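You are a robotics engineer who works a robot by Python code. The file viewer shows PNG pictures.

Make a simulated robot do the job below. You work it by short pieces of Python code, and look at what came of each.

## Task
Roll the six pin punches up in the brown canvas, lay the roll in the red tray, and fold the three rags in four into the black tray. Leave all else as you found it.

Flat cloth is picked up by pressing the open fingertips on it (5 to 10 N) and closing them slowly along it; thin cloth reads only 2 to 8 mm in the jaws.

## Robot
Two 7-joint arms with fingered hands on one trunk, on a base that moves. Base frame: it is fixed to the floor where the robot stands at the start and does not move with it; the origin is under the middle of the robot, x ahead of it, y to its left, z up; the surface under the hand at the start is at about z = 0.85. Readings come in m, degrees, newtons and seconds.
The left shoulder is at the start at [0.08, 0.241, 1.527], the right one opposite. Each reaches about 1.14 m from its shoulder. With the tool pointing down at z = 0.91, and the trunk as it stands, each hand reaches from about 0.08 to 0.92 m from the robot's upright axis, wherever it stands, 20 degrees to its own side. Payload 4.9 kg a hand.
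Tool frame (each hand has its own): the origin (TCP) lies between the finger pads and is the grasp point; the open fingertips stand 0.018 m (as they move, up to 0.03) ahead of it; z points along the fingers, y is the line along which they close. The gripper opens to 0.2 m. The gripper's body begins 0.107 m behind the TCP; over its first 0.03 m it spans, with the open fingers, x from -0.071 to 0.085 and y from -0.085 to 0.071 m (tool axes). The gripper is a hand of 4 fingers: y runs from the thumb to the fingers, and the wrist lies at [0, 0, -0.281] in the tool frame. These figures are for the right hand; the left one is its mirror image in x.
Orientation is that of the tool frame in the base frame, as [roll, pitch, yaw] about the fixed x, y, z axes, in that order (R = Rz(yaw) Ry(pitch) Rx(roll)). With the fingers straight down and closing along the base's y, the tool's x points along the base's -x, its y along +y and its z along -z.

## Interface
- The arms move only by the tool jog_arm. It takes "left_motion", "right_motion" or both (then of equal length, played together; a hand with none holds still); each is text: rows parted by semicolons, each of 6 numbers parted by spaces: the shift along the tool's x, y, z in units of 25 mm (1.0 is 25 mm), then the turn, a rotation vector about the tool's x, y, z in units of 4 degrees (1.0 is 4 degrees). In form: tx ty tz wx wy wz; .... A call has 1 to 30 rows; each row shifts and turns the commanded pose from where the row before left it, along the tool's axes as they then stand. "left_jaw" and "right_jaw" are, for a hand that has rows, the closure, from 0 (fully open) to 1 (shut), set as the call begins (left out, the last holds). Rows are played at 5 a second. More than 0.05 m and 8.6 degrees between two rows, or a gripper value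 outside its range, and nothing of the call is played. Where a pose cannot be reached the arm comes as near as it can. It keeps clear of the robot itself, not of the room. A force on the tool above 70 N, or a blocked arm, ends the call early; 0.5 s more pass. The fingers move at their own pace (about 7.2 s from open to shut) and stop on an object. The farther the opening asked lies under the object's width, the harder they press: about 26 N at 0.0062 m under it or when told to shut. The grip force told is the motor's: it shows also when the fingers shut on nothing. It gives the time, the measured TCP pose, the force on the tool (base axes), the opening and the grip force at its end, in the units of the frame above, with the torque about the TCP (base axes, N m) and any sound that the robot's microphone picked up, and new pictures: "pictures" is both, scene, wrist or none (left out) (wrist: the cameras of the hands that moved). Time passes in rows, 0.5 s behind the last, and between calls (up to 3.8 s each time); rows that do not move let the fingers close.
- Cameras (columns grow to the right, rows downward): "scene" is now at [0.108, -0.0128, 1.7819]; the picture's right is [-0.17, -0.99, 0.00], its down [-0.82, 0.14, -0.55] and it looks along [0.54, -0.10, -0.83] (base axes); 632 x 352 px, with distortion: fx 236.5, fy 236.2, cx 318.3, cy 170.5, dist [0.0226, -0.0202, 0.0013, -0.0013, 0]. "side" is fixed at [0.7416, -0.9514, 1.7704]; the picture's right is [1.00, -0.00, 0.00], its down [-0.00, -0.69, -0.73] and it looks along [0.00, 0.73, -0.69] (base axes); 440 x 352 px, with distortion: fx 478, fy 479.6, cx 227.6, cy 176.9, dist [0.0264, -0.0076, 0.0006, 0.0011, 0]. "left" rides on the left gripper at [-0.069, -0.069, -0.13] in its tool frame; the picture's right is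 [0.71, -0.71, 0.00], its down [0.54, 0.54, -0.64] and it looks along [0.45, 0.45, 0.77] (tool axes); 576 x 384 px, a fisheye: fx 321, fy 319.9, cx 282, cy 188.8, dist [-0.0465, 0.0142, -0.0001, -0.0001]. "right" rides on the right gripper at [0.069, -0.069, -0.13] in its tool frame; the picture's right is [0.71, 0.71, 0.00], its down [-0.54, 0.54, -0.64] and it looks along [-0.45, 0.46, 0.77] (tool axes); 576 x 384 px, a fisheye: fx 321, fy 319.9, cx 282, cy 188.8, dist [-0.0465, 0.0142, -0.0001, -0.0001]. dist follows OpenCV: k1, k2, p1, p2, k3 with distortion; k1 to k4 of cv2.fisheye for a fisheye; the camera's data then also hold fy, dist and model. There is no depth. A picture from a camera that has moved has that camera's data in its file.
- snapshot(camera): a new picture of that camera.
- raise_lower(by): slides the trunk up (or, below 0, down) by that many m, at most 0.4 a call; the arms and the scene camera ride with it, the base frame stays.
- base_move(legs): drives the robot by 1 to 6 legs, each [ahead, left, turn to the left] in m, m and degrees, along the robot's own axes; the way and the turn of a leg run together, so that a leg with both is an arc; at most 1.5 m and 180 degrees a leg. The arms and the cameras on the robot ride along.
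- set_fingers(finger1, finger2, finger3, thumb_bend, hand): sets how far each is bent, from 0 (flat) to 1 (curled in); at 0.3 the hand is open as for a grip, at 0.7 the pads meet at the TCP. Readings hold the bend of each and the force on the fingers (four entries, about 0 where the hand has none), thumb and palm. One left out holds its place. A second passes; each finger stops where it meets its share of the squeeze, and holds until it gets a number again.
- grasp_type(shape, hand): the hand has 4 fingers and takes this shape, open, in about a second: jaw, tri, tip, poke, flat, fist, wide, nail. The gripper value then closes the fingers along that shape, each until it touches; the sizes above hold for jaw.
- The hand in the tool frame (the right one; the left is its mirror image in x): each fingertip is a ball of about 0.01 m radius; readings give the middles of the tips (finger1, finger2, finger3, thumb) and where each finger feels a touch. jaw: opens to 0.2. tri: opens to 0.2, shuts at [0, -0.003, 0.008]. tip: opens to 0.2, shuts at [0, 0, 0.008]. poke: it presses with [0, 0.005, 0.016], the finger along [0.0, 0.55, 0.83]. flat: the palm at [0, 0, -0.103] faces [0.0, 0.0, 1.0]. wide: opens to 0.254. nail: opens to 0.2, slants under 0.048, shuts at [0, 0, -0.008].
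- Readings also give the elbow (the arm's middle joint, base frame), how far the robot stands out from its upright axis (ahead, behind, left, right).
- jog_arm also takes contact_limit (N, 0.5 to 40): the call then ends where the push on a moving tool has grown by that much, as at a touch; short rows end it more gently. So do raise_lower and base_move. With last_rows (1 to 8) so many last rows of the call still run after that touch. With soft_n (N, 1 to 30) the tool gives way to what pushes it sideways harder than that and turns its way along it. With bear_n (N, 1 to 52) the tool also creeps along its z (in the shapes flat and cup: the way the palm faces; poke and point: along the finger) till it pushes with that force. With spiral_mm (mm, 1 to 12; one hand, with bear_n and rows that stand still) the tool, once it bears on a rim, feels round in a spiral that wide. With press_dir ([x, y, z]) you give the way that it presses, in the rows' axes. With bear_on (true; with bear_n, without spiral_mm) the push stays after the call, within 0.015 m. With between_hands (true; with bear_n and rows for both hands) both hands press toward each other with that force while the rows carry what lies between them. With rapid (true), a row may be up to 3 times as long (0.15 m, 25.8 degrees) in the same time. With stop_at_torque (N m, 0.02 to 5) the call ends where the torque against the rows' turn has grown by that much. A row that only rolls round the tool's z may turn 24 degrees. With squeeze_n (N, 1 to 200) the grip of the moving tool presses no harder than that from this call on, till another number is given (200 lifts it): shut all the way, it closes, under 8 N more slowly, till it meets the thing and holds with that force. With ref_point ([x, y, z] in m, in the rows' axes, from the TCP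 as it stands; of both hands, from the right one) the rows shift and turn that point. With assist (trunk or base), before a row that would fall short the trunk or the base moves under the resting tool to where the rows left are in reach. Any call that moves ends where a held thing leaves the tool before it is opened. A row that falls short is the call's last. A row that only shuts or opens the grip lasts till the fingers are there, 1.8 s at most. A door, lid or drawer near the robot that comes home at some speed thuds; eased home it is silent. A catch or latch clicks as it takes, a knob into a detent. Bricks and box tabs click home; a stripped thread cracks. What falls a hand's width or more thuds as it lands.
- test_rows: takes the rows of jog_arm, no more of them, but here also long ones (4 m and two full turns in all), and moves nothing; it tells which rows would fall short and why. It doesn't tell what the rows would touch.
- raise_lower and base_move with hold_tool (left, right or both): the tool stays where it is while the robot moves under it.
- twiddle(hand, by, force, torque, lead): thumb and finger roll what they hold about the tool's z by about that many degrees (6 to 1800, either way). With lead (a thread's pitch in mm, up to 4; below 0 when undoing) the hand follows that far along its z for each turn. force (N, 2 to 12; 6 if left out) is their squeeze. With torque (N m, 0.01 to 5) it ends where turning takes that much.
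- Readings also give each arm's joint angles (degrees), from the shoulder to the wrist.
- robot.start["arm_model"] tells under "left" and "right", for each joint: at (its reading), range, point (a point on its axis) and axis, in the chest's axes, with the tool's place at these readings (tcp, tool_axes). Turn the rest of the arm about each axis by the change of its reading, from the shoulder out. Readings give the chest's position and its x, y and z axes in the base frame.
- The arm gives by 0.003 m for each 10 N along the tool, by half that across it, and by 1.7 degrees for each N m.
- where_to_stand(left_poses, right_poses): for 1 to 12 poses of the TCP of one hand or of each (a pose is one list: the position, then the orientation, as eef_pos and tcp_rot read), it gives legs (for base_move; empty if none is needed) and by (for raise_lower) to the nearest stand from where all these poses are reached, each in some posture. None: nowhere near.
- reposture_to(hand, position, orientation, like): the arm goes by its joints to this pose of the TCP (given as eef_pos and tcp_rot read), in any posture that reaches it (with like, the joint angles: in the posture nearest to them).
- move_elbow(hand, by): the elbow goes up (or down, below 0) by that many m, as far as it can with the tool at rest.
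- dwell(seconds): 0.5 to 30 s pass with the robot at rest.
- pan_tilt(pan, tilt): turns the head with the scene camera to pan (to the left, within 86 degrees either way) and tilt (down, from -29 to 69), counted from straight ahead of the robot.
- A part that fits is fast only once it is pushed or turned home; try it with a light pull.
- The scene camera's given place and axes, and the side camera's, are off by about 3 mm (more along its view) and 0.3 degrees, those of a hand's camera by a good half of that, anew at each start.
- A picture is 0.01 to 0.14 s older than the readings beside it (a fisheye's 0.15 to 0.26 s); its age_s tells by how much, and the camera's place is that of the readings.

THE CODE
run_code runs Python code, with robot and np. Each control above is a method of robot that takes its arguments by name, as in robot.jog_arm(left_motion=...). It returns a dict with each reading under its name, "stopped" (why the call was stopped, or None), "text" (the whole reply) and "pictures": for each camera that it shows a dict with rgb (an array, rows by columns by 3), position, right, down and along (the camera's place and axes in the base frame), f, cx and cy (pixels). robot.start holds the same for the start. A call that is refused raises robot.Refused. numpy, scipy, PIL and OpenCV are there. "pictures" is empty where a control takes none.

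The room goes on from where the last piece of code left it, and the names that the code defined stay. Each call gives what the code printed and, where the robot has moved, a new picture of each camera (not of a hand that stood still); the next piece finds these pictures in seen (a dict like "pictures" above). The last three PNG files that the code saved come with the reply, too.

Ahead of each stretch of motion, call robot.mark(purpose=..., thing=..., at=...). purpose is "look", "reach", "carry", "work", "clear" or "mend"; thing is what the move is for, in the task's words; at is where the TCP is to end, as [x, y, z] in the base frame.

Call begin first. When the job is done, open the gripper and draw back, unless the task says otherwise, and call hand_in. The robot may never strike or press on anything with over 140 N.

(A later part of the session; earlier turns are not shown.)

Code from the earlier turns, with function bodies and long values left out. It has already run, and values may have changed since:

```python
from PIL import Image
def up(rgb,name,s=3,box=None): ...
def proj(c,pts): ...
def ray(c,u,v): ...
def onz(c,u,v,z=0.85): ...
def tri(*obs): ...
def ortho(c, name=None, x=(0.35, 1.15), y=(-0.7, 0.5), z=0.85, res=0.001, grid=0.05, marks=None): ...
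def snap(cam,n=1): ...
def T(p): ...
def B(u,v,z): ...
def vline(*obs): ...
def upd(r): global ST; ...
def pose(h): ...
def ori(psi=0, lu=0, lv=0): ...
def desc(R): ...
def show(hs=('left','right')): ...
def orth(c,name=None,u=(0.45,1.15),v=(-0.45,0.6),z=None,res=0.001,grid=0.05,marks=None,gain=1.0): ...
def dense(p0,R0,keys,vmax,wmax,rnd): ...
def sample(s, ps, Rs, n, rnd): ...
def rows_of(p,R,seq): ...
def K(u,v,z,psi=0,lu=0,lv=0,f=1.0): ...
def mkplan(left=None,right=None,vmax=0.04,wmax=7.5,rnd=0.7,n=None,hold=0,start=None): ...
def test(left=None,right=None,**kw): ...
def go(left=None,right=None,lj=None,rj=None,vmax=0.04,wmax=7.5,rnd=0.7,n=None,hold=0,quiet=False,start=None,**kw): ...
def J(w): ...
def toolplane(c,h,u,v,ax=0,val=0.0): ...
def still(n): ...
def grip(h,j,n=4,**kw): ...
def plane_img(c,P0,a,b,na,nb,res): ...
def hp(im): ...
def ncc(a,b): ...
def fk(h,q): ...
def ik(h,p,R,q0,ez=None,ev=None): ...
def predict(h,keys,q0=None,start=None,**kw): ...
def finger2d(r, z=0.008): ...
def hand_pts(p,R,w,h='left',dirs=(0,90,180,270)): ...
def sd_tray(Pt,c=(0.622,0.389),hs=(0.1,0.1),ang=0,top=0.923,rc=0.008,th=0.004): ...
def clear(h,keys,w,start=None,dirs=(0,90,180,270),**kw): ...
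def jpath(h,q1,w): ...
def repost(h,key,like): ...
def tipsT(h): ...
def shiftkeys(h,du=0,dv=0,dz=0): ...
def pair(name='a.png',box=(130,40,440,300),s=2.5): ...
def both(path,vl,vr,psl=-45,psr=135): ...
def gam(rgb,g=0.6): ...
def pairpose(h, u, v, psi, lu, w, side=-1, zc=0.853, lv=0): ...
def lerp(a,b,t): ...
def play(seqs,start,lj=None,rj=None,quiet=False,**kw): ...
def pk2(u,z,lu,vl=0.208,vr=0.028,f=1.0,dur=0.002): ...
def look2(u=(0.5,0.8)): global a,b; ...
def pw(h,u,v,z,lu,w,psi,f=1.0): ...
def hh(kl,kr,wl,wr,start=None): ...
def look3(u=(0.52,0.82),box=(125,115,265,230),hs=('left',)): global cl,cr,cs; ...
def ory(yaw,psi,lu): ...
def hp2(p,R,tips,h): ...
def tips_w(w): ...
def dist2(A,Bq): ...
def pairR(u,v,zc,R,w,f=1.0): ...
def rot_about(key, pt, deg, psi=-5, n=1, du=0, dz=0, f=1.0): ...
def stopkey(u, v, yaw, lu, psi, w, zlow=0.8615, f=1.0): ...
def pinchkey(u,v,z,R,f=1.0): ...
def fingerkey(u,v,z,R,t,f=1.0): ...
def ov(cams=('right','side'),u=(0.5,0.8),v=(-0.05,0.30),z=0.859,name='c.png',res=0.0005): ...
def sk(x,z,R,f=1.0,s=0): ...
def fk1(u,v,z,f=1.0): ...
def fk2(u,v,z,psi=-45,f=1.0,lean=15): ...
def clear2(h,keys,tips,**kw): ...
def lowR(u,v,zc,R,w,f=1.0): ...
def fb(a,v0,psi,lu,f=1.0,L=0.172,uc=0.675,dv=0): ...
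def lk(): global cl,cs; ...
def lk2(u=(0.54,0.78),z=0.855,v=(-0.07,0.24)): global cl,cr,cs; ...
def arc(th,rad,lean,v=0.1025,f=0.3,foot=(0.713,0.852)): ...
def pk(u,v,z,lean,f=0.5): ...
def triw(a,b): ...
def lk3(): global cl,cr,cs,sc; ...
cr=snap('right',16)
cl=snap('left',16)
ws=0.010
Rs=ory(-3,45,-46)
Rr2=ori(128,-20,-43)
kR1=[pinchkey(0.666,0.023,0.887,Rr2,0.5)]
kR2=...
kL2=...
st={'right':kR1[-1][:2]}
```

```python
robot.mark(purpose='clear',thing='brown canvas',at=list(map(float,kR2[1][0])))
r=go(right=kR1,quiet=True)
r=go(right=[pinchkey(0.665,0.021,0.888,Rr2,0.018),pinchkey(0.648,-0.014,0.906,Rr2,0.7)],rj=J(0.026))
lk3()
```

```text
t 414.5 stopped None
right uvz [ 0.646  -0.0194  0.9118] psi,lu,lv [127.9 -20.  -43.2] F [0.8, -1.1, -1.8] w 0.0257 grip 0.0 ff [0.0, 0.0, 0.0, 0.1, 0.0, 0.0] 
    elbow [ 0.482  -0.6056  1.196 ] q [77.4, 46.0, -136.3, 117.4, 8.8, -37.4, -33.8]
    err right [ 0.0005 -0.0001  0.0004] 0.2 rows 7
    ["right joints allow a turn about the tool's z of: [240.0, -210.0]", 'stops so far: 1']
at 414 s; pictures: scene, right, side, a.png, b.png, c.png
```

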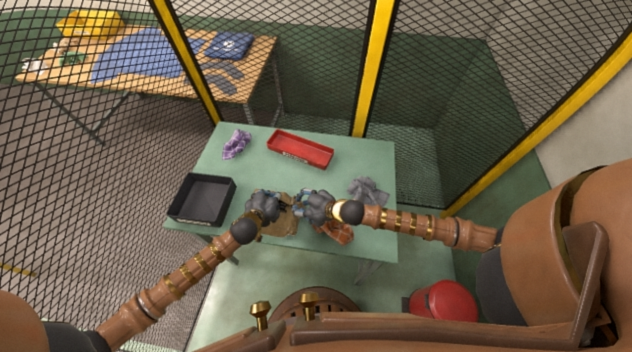

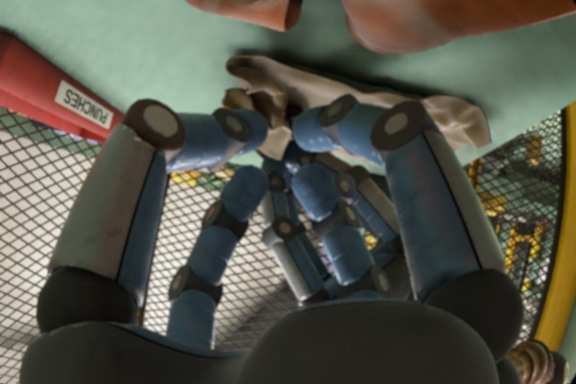

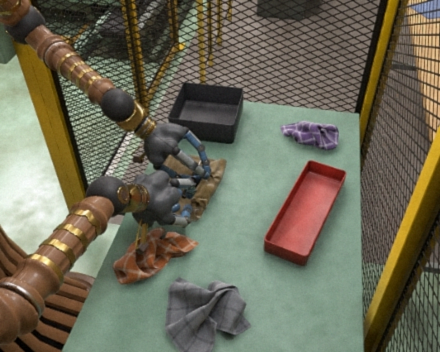

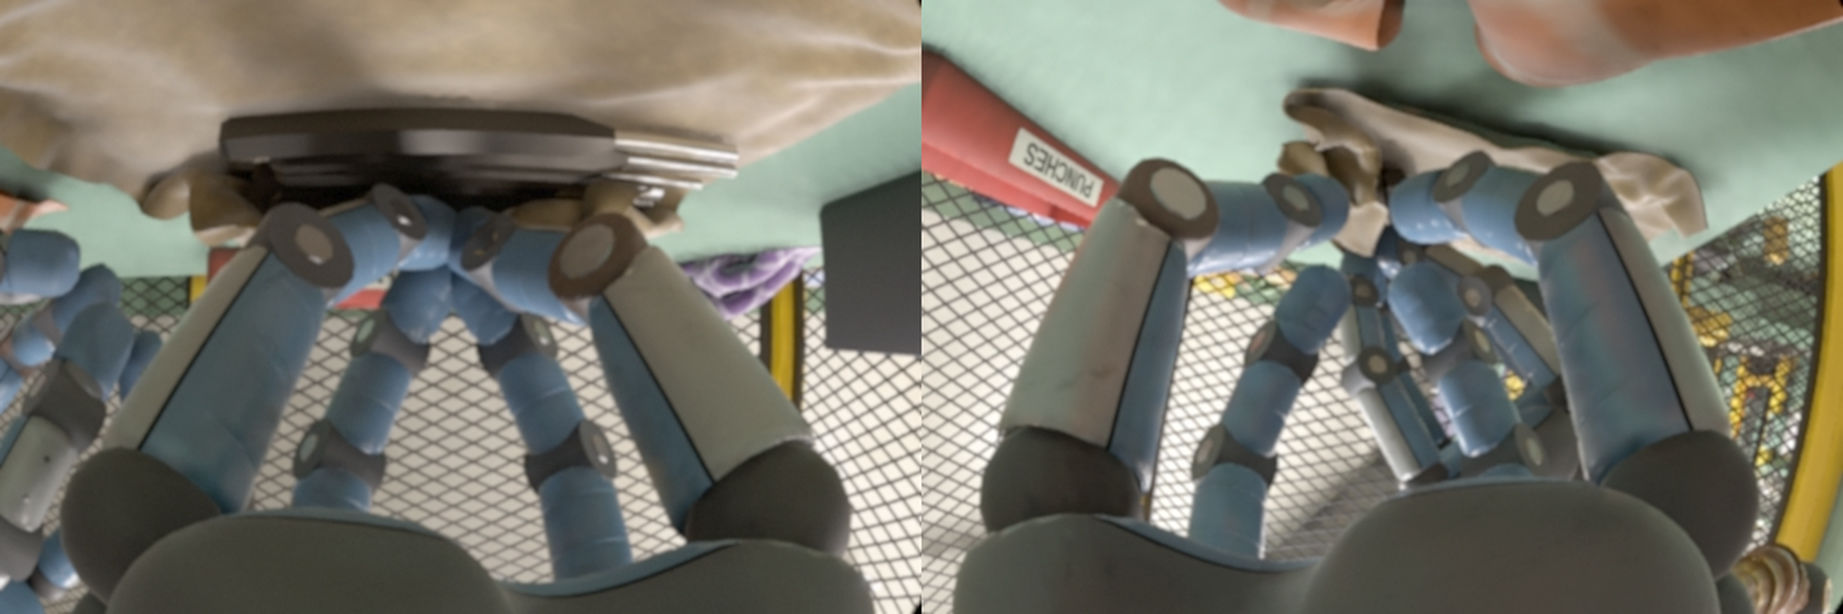

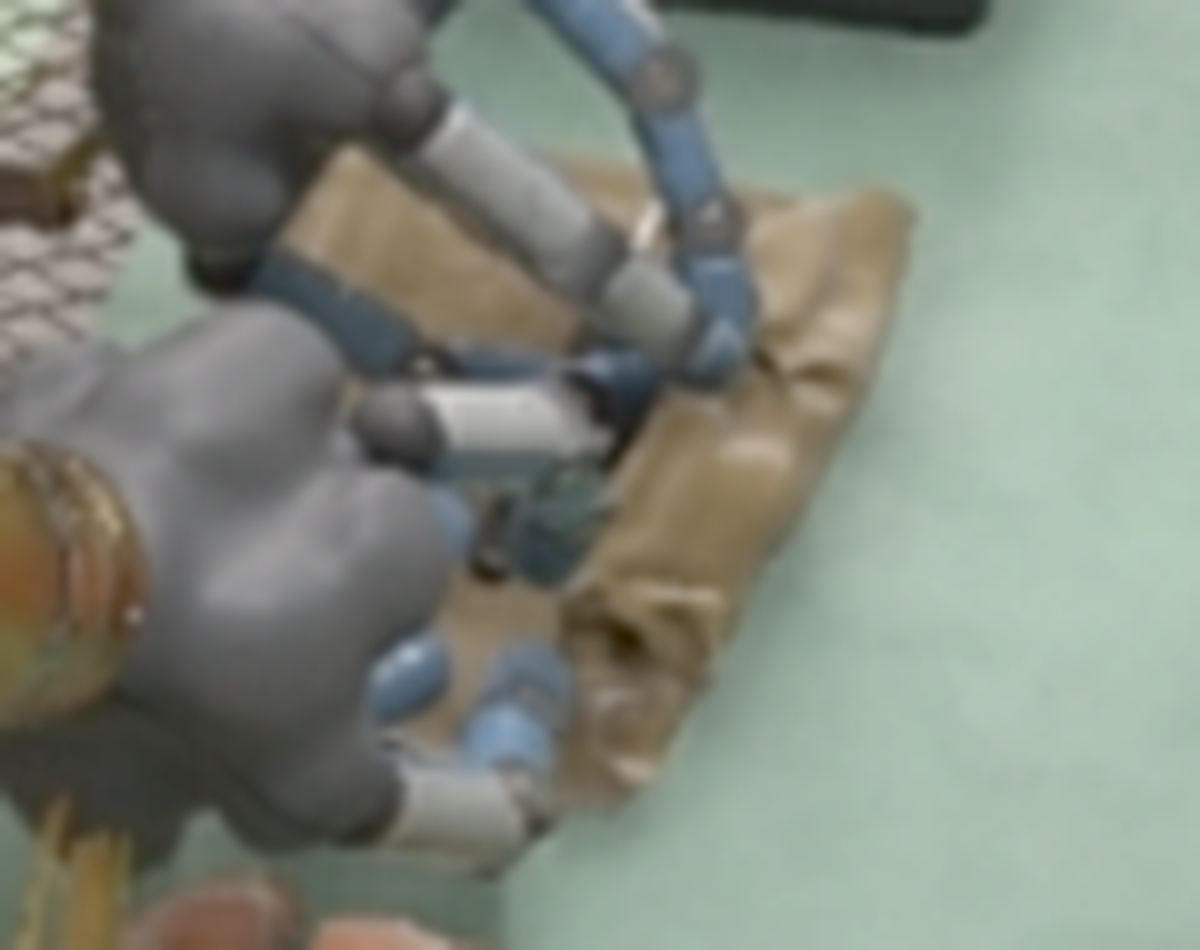

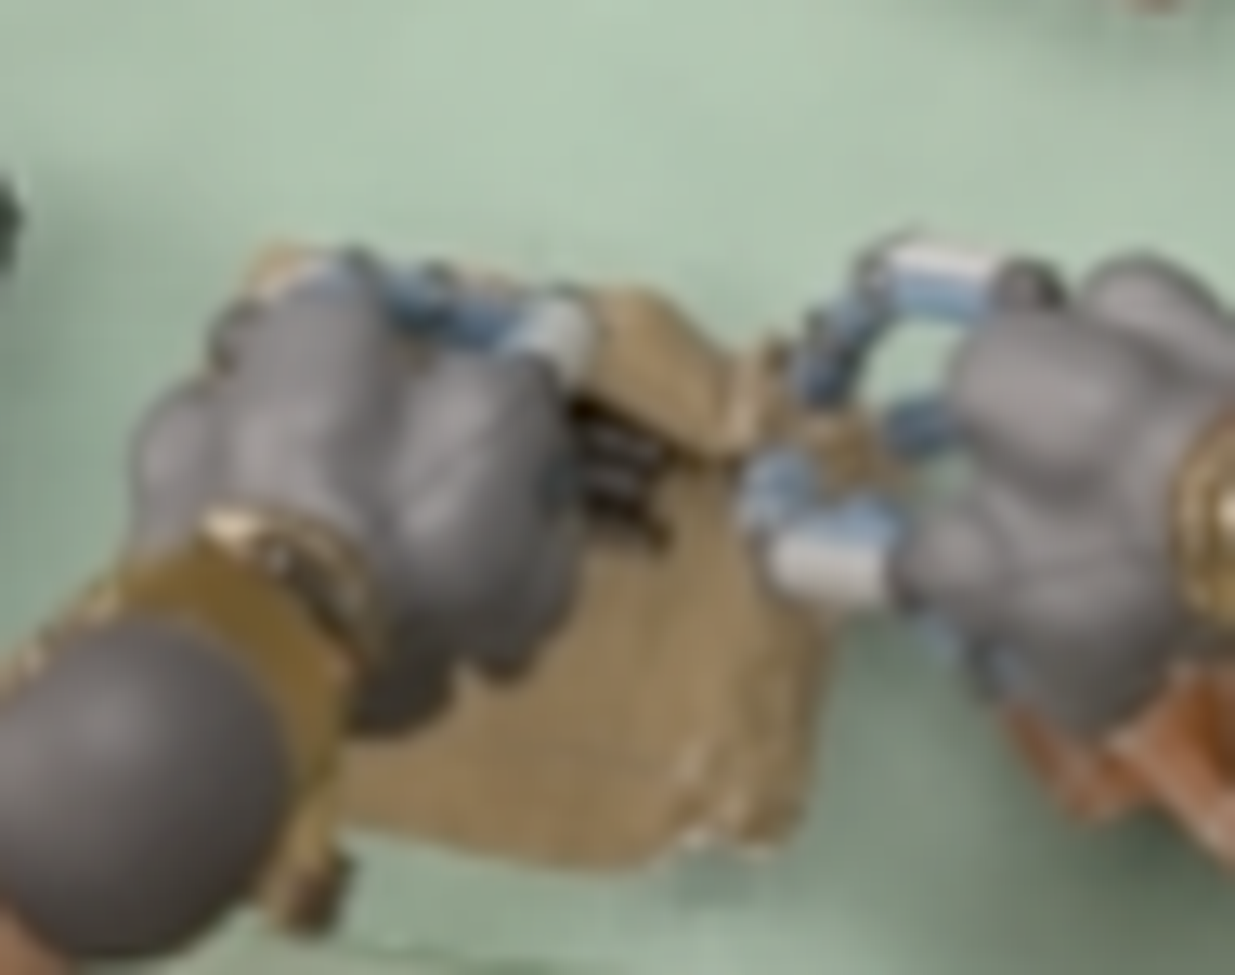

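```python
kR2=[K(0.595,-0.035,0.925,95,-33,-27),K(0.570,0.03,0.912,62,-43,-10),pairR(0.595,0.092,0.878,Rs,ws,0.9),pairR(0.610,0.095,0.8645,Rs,ws,0.4)]
kL2=[pk(0.690,0.106,0.897,-25,1.0),pk(0.712,0.105,0.899,0,1.0),pk(0.724,0.105,0.897,15,1.0),pk(0.7241,0.105,0.897,15,0.0006)]
hh(kL2,kR2,0,0.02)
robot.mark(purpose='mend',thing='pin punches',at=list(map(float,kR2[-1][0])))
r=go(left=kL2,right=kR2,rj=J(ws))
lk2(u=(0.58,0.82));print(tipsT('left'),tipsT('right'))
up(gam(snap('side',8)['rgb'],0.7),'b.png',12,(155,140,255,230))
```

```text
hand-hand mm [49. 43. 41. 47. 58. 64. 69. 77. 87. 90. 84. 76. 71. 66. 63.]
t 418.4 stopped None
left uvz [0.7261 0.106  0.9042] psi,lu,lv [-47.1  14.6  -0.4] F [0.2, -0.9, -0.5] w 0.0 grip 26.4 ff [0.0, 0.0, 0.0, 0.1, 0.0, 0.0] 
    elbow [0.423  0.2842 1.221 ] q [24.0, 45.4, -78.6, 76.2, 51.3, -100.9, -16.3]
right uvz [0.6111 0.0956 0.8768] psi,lu,lv [ 42.6 -46.1   2.3] F [-1.2, -0.3, -0.7] w 0.0096 grip 0.0 ff [0.1, 0.0, 0.0, 0.0, 0.0, 0.1] 
    elbow [ 0.2861 -0.2936  1.085 ] q [60.9, -5.3, -115.8, 91.7, -49.7, -82.4, 31.7]
    err left [-0.      0.0011 -0.0005] 0.46 rows 15
    err right [-0.0006  0.0007 -0.0009] 0.57 rows 15
    ["left joints allow a turn about the tool's z of: [160.0, -200.0]", "right joints allow a turn about the tool's z of: [140.0, -200.0]", 'stops so far: 1']
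[array([0.7161, 0.0983, 0.8986]), array([0.7314, 0.099 , 0.8938]), array([0.7324, 0.1126, 0.8954]), array([0.7186, 0.1111, 0.898 ])] [array([0.6097, 0.1061, 0.8635]), array([0.6243, 0.1059, 0.8784]), array([0.6236, 0.0842, 0.8787]), array([0.6089, 0.0854, 0.864 ])]
at 418 s; pictures: scene, right, left, side, a.png, c.png, b.png
```

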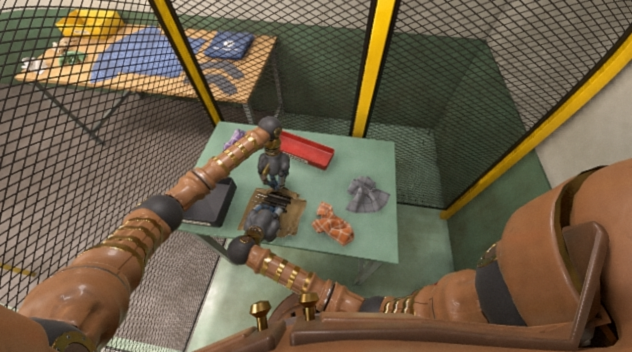

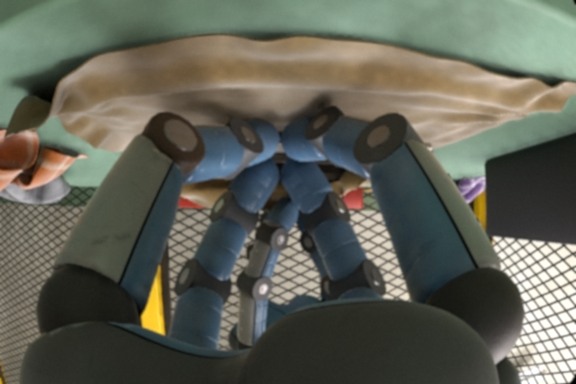

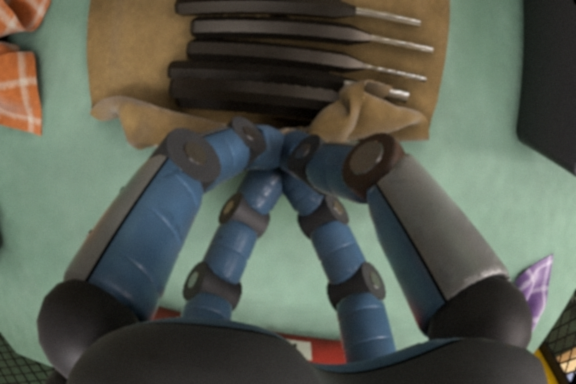

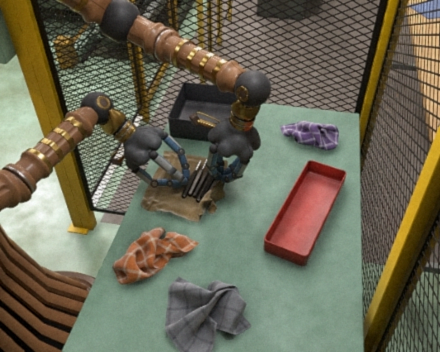

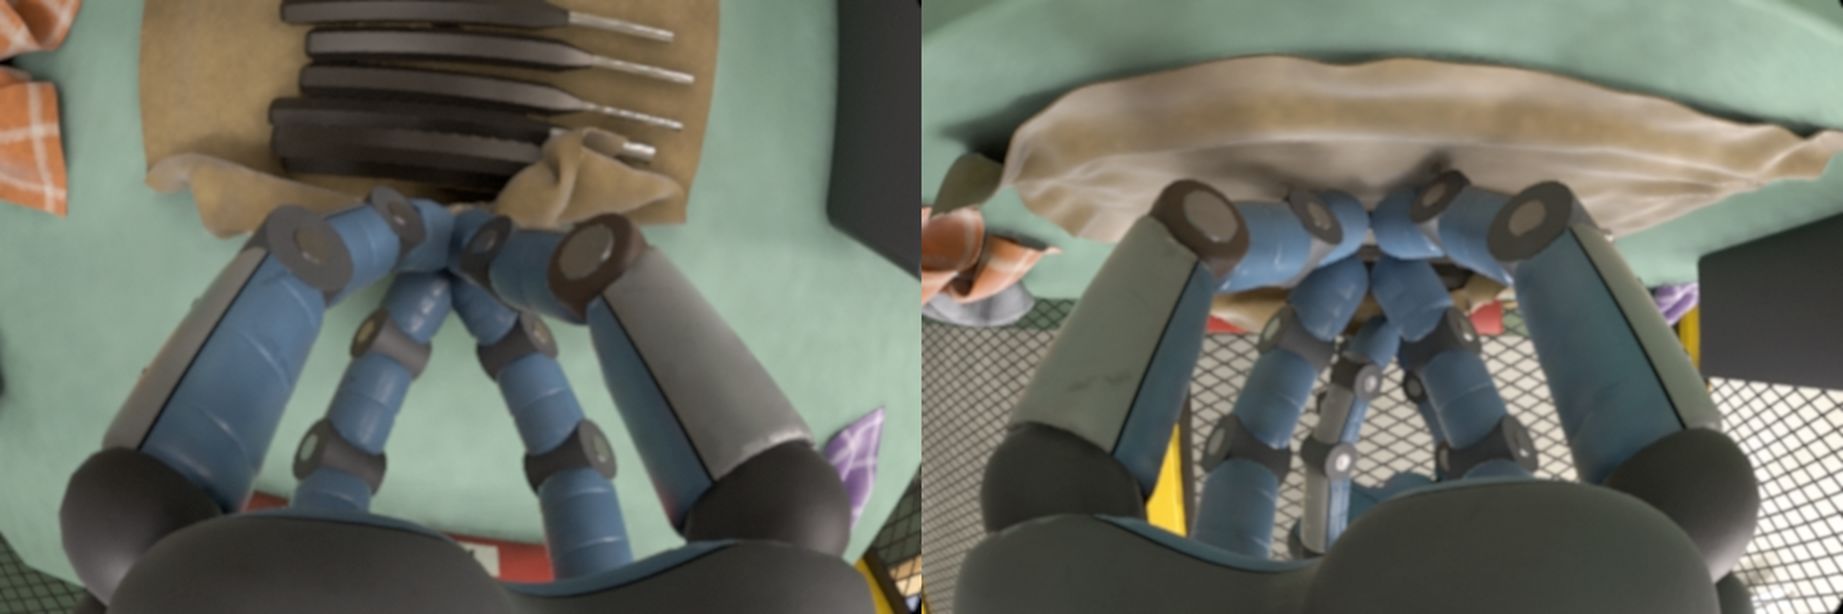

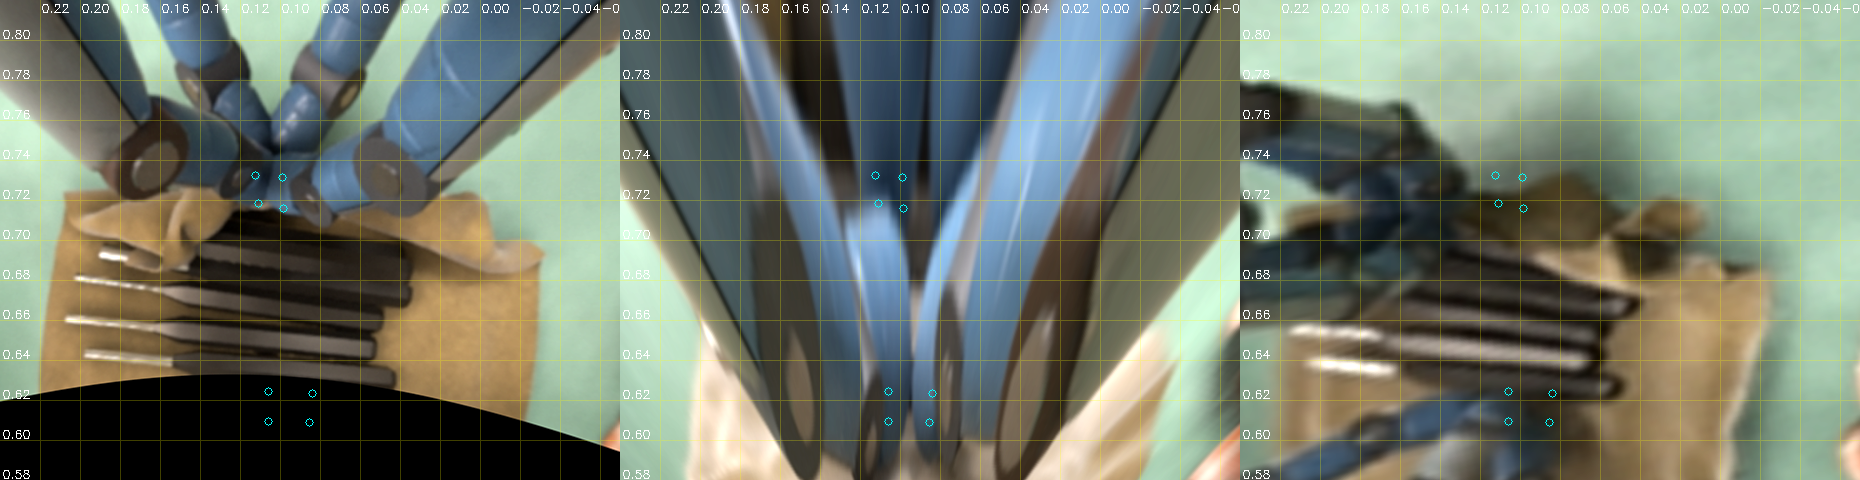

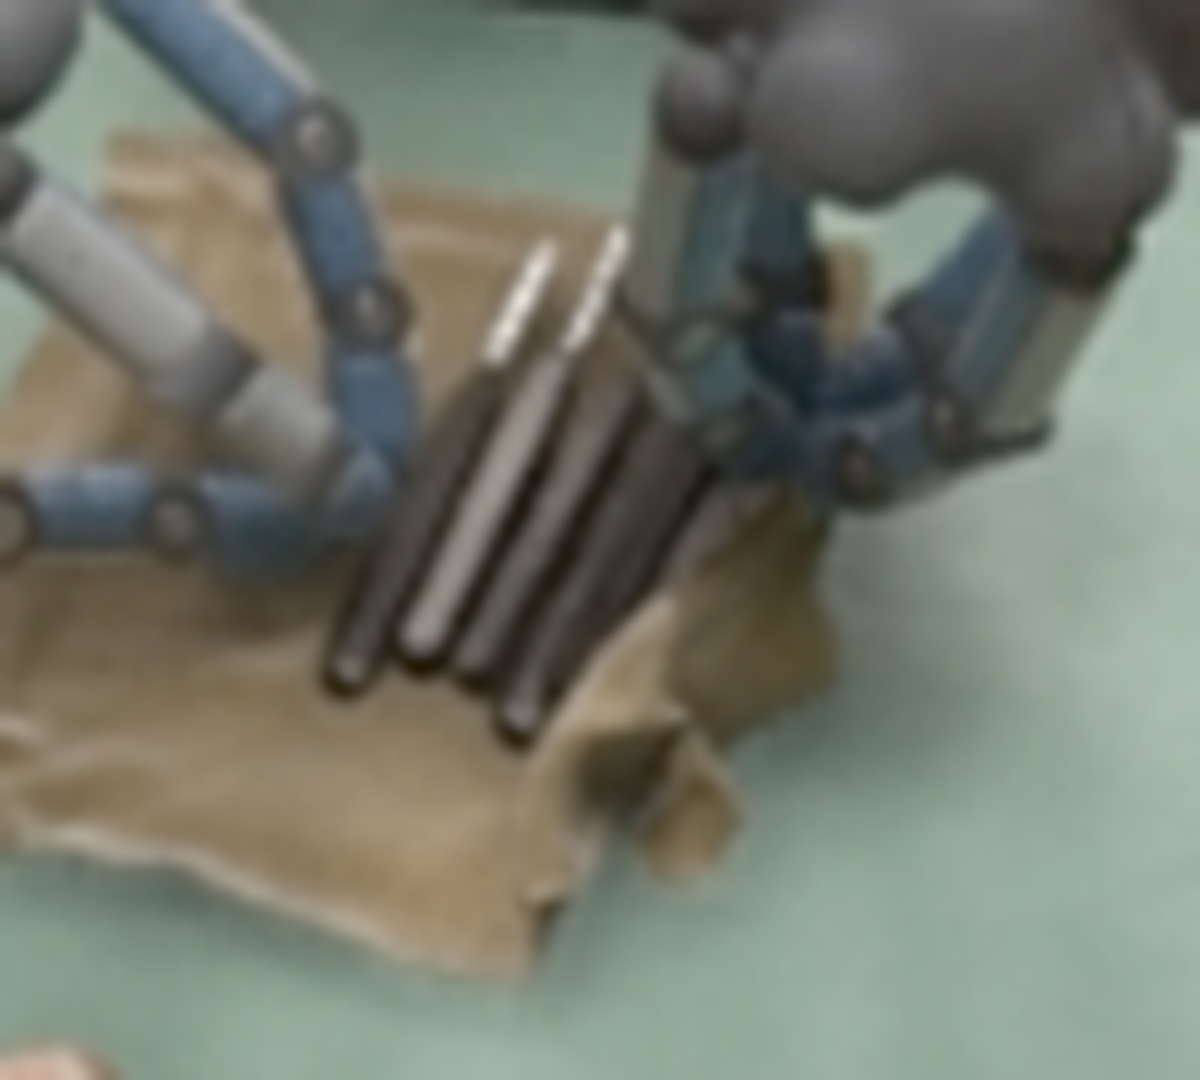

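```python
Rs=ory(0,45,-46)
kR=[pairR(0.618,0.094,0.8650,Rs,ws,0.3),pairR(0.649,0.094,0.8650,Rs,ws,0.2),pairR(0.649,0.094,0.8612,Rs,ws,0.15)]
hh(None,kR,0,ws)
r=go(right=kR);KRs=kR[-1]
lk2(u=(0.58,0.82));print(tipsT('left'),tipsT('right'));show(('left',))
up(gam(snap('side',8)['rgb'],0.7),'b.png',12,(155,140,255,230))
```

```text
hand-hand mm [64. 58. 51. 44. 37. 32. 29. 29.]
t 420.5 stopped None
right uvz [0.6498 0.0942 0.8761] psi,lu,lv [ 44.8 -45.9   0.1] F [-4.5, 0.7, 3.0] w 0.0092 grip 0.0 ff [5.3, 0.1, 0.0, 0.0, 0.0, 0.1] 
    elbow [ 0.2887 -0.2911  1.085 ] q [63.5, -5.7, -113.0, 91.8, -48.3, -76.8, 26.2]
    err right [-0.0008  0.0002  0.0017] 0.21 rows 8
    ["right joints allow a turn about the tool's z of: [150.0, -200.0]", 'stops so far: 1']
[array([0.716 , 0.0982, 0.8986]), array([0.7314, 0.0988, 0.8938]), array([0.7324, 0.1125, 0.8954]), array([0.7185, 0.111 , 0.898 ])] [array([0.6488, 0.1036, 0.8666]), array([0.6627, 0.1051, 0.8777]), array([0.6628, 0.0833, 0.8779]), array([0.6481, 0.084 , 0.8632])]
t 420.5 stopped None
left uvz [0.7261 0.1059 0.9042] psi,lu,lv [-47.1  14.5  -0.3] F [1.4, -1.4, -0.8] w 0.0 grip 26.1 ff [0.1, 0.0, 0.0, 0.0, 0.1, 0.0] 
    elbow [0.423  0.2842 1.221 ] q [24.0, 45.4, -78.6, 76.2, 51.3, -100.8, -16.3]
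at 420 s; pictures: scene, right, side, a.png, c.png, b.png
```

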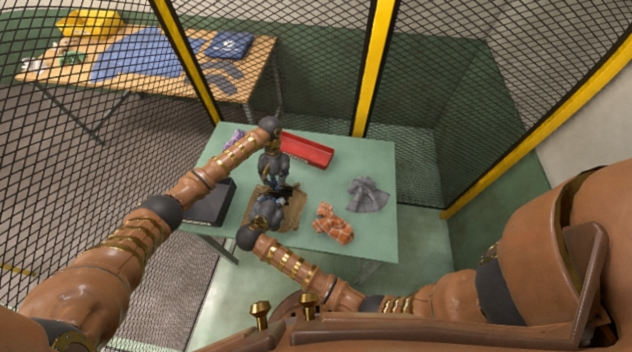

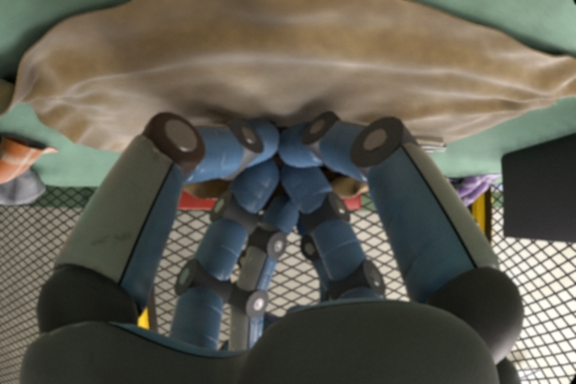

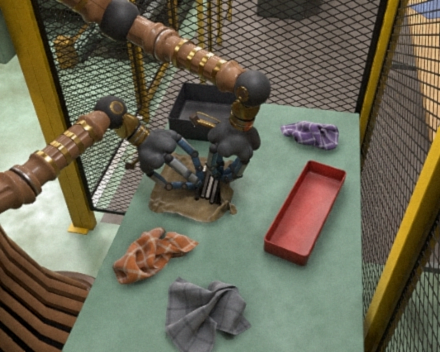

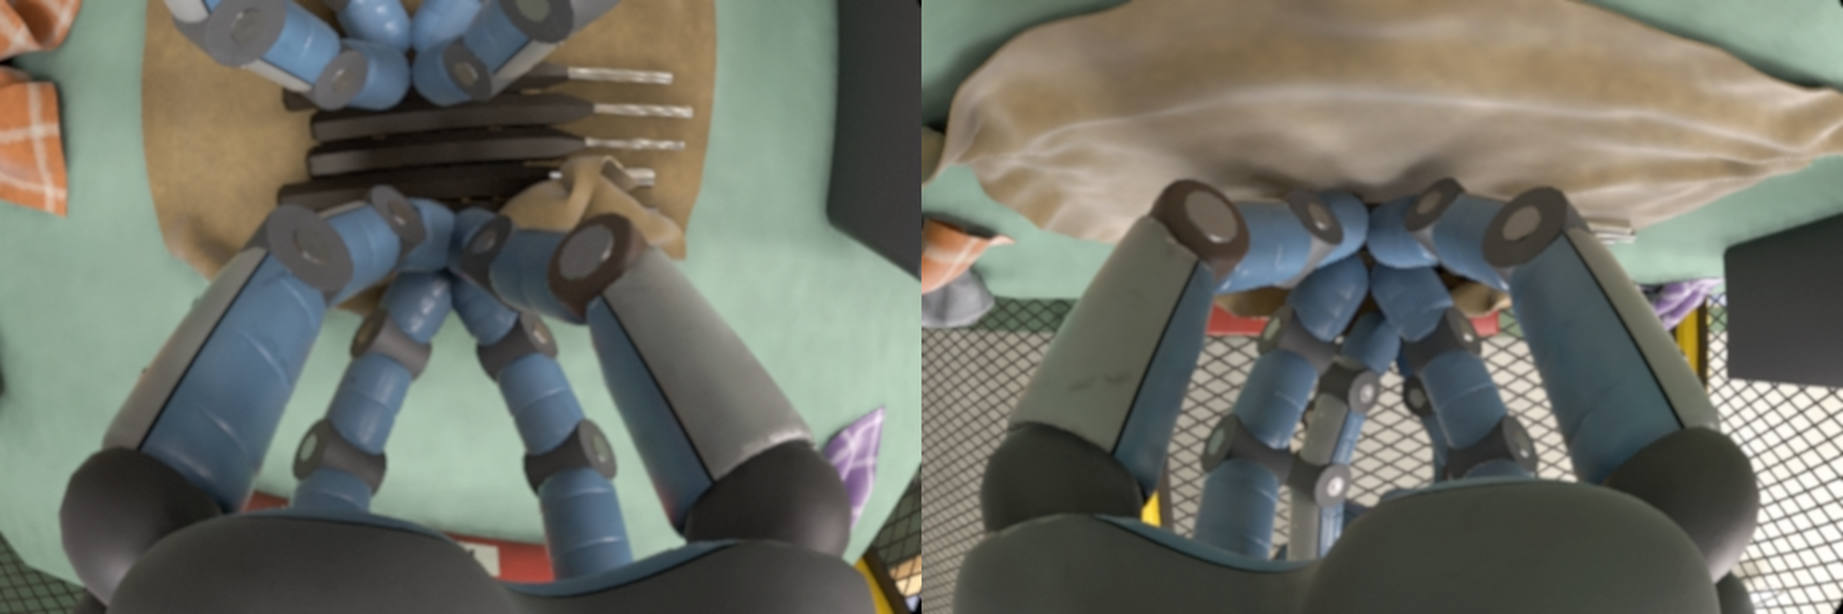

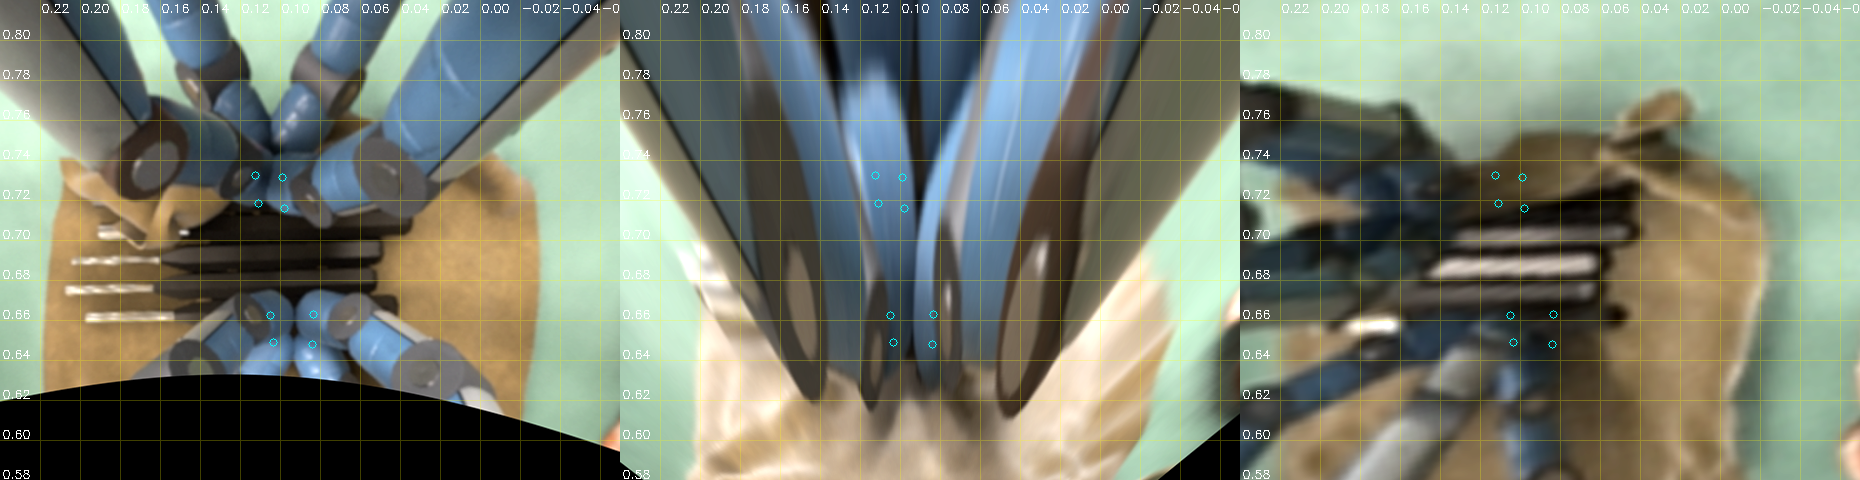

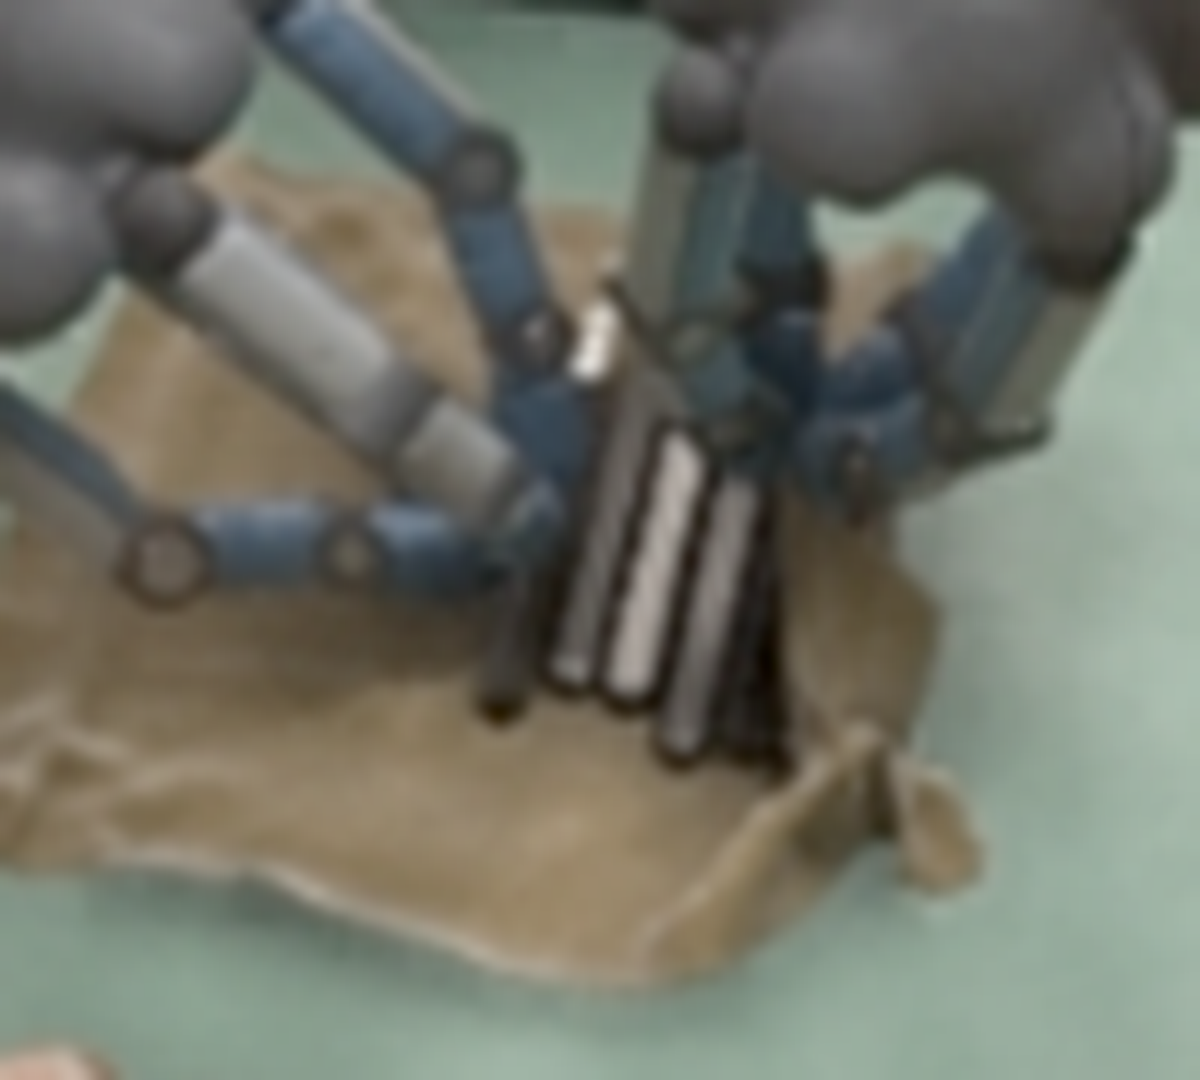

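```python
cs=snap('side',10);sc=snap('scene',16);cr=snap('right',6)
Image.fromarray(np.hstack([orth(c,None,u=(0.48,0.80),v=(-0.07,0.26),z=0.853,res=0.0005,gain=1.4,grid=0.02,marks=tipsT('left')+tipsT('right')) for c in (cs,sc)])).save('c.png')
up(np.clip((cs['rgb']/255.)**0.5*300,0,255).astype(np.uint8),'b.png',24,(190,170,240,215))
```

```text
at 420 s; pictures: c.png, b.png
```

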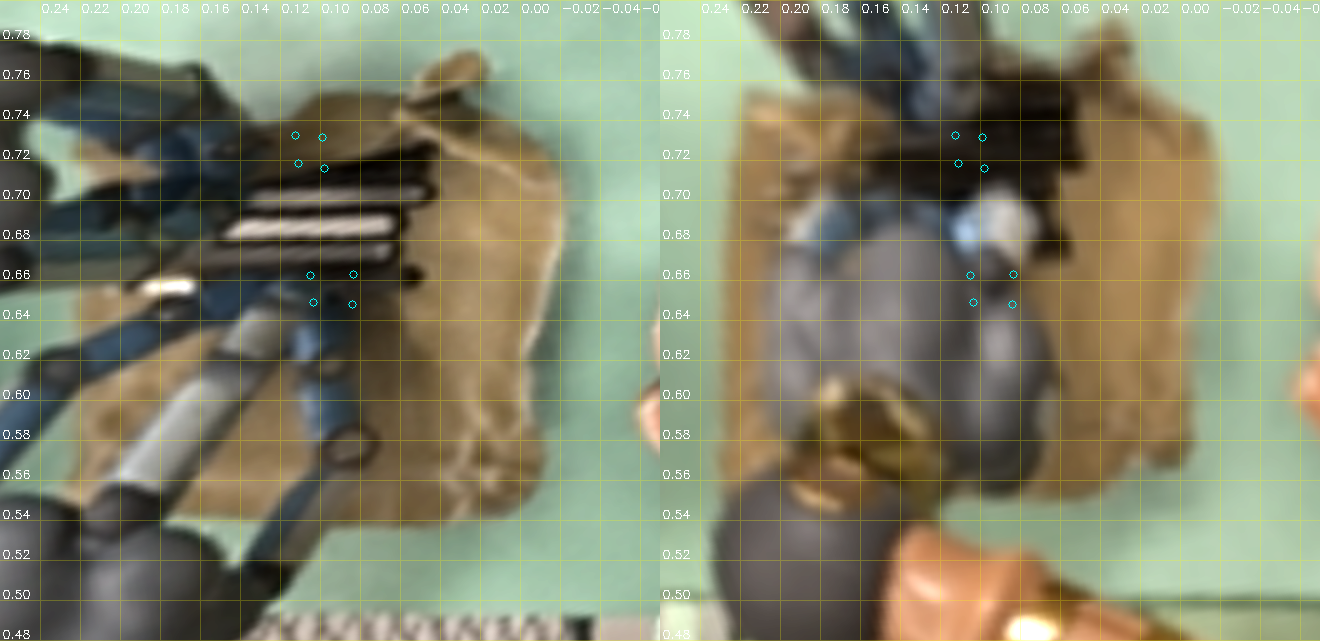

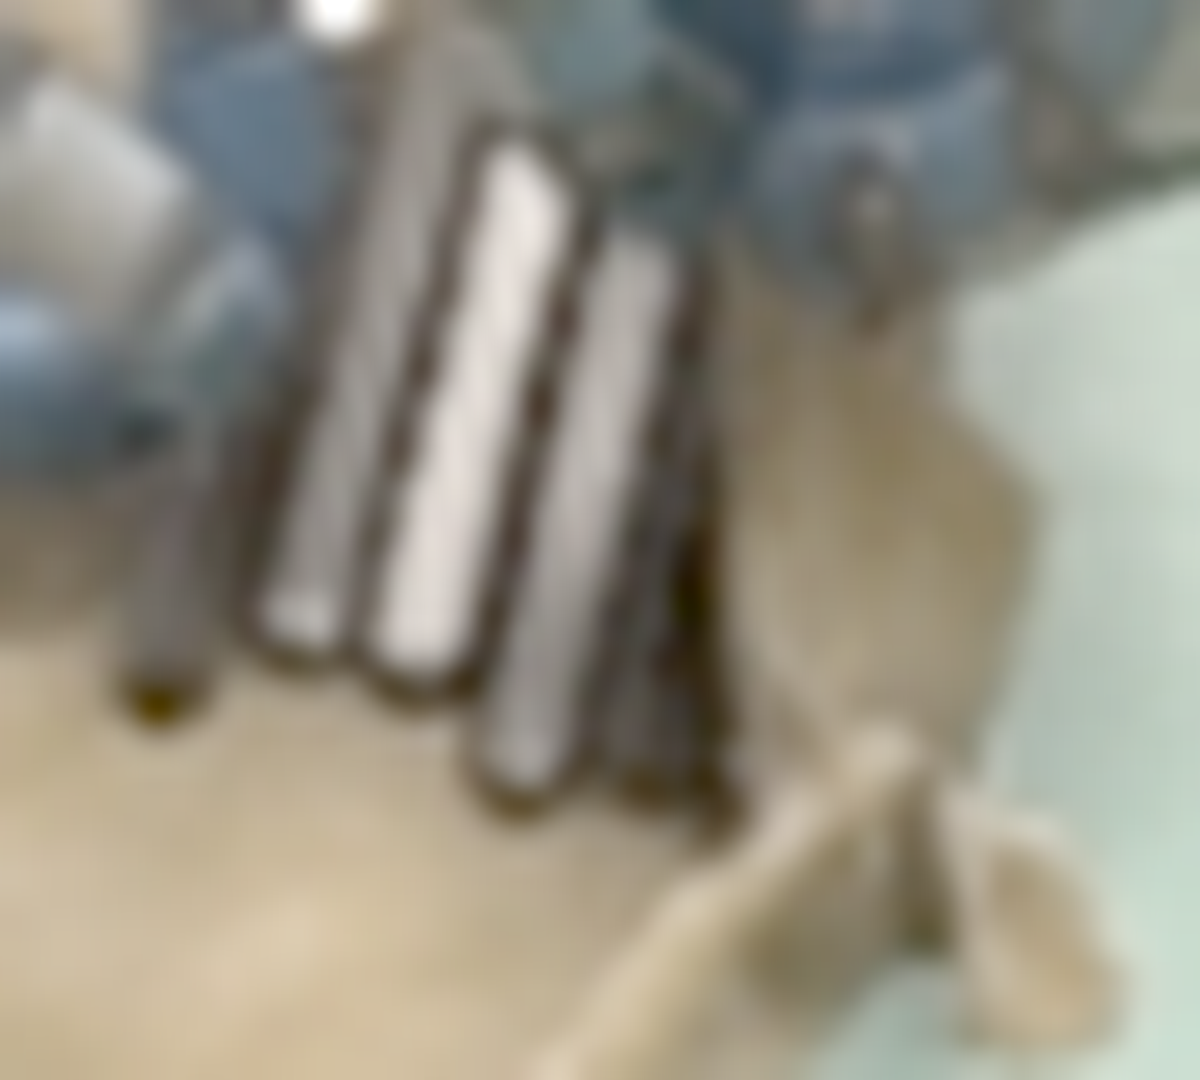

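```python
kL=[pk(0.742,0.104,0.890,15,0.5),pk(0.757,0.103,0.884,15,0.4)]
kR=[pairR(0.647,0.094,0.8655,Rs,ws,0.06),pairR(0.6665,0.094,0.8655,Rs,ws,0.2),pairR(0.666,0.094,0.8612,Rs,ws,0.15)]
r=go(left=kL,quiet=True)
r=go(right=kR,start={'right':KRs[:2]});KRs=kR[-1]
lk2(u=(0.52,0.82));print(tipsT('left'),tipsT('right'));show(('left',))
up(gam(snap('side',8)['rgb'],0.7),'b.png',12,(155,140,255,230))
```

```text
t 423.7 stopped None
right uvz [0.6673 0.0937 0.8765] psi,lu,lv [ 44.8 -45.9   0.1] F [-4.1, 0.4, 3.8] w 0.0109 grip 0.1 ff [5.0, 0.0, 0.0, 0.0, 0.0, 0.1] 
    elbow [ 0.284  -0.2818  1.087 ] q [65.7, -7.4, -111.7, 91.1, -49.1, -74.3, 23.7]
    err right [-0.0003 -0.0003  0.0021] 0.21 rows 7
    ["right joints allow a turn about the tool's z of: [150.0, -190.0]", 'stops so far: 1']
[array([0.7486, 0.0949, 0.8863]), array([0.764 , 0.0956, 0.8813]), array([0.765 , 0.1092, 0.8829]), array([0.7511, 0.1077, 0.8857])] [array([0.6661, 0.1029, 0.867 ]), array([0.6807, 0.1046, 0.8785]), array([0.6803, 0.0828, 0.8783]), array([0.6658, 0.0831, 0.8635])]
t 423.7 stopped None
left uvz [0.7588 0.1026 0.8918] psi,lu,lv [-47.   15.2  -0.5] F [-0.1, -0.6, 0.2] w 0.0 grip 25.9 ff [0.0, 0.1, 0.1, 0.0, 0.0, 0.0] 
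    elbow [0.4547 0.2605 1.237 ] q [17.3, 47.9, -75.7, 66.1, 52.7, -97.7, -19.3]
at 424 s; pictures: scene, right, left, side, a.png, c.png, b.png
```

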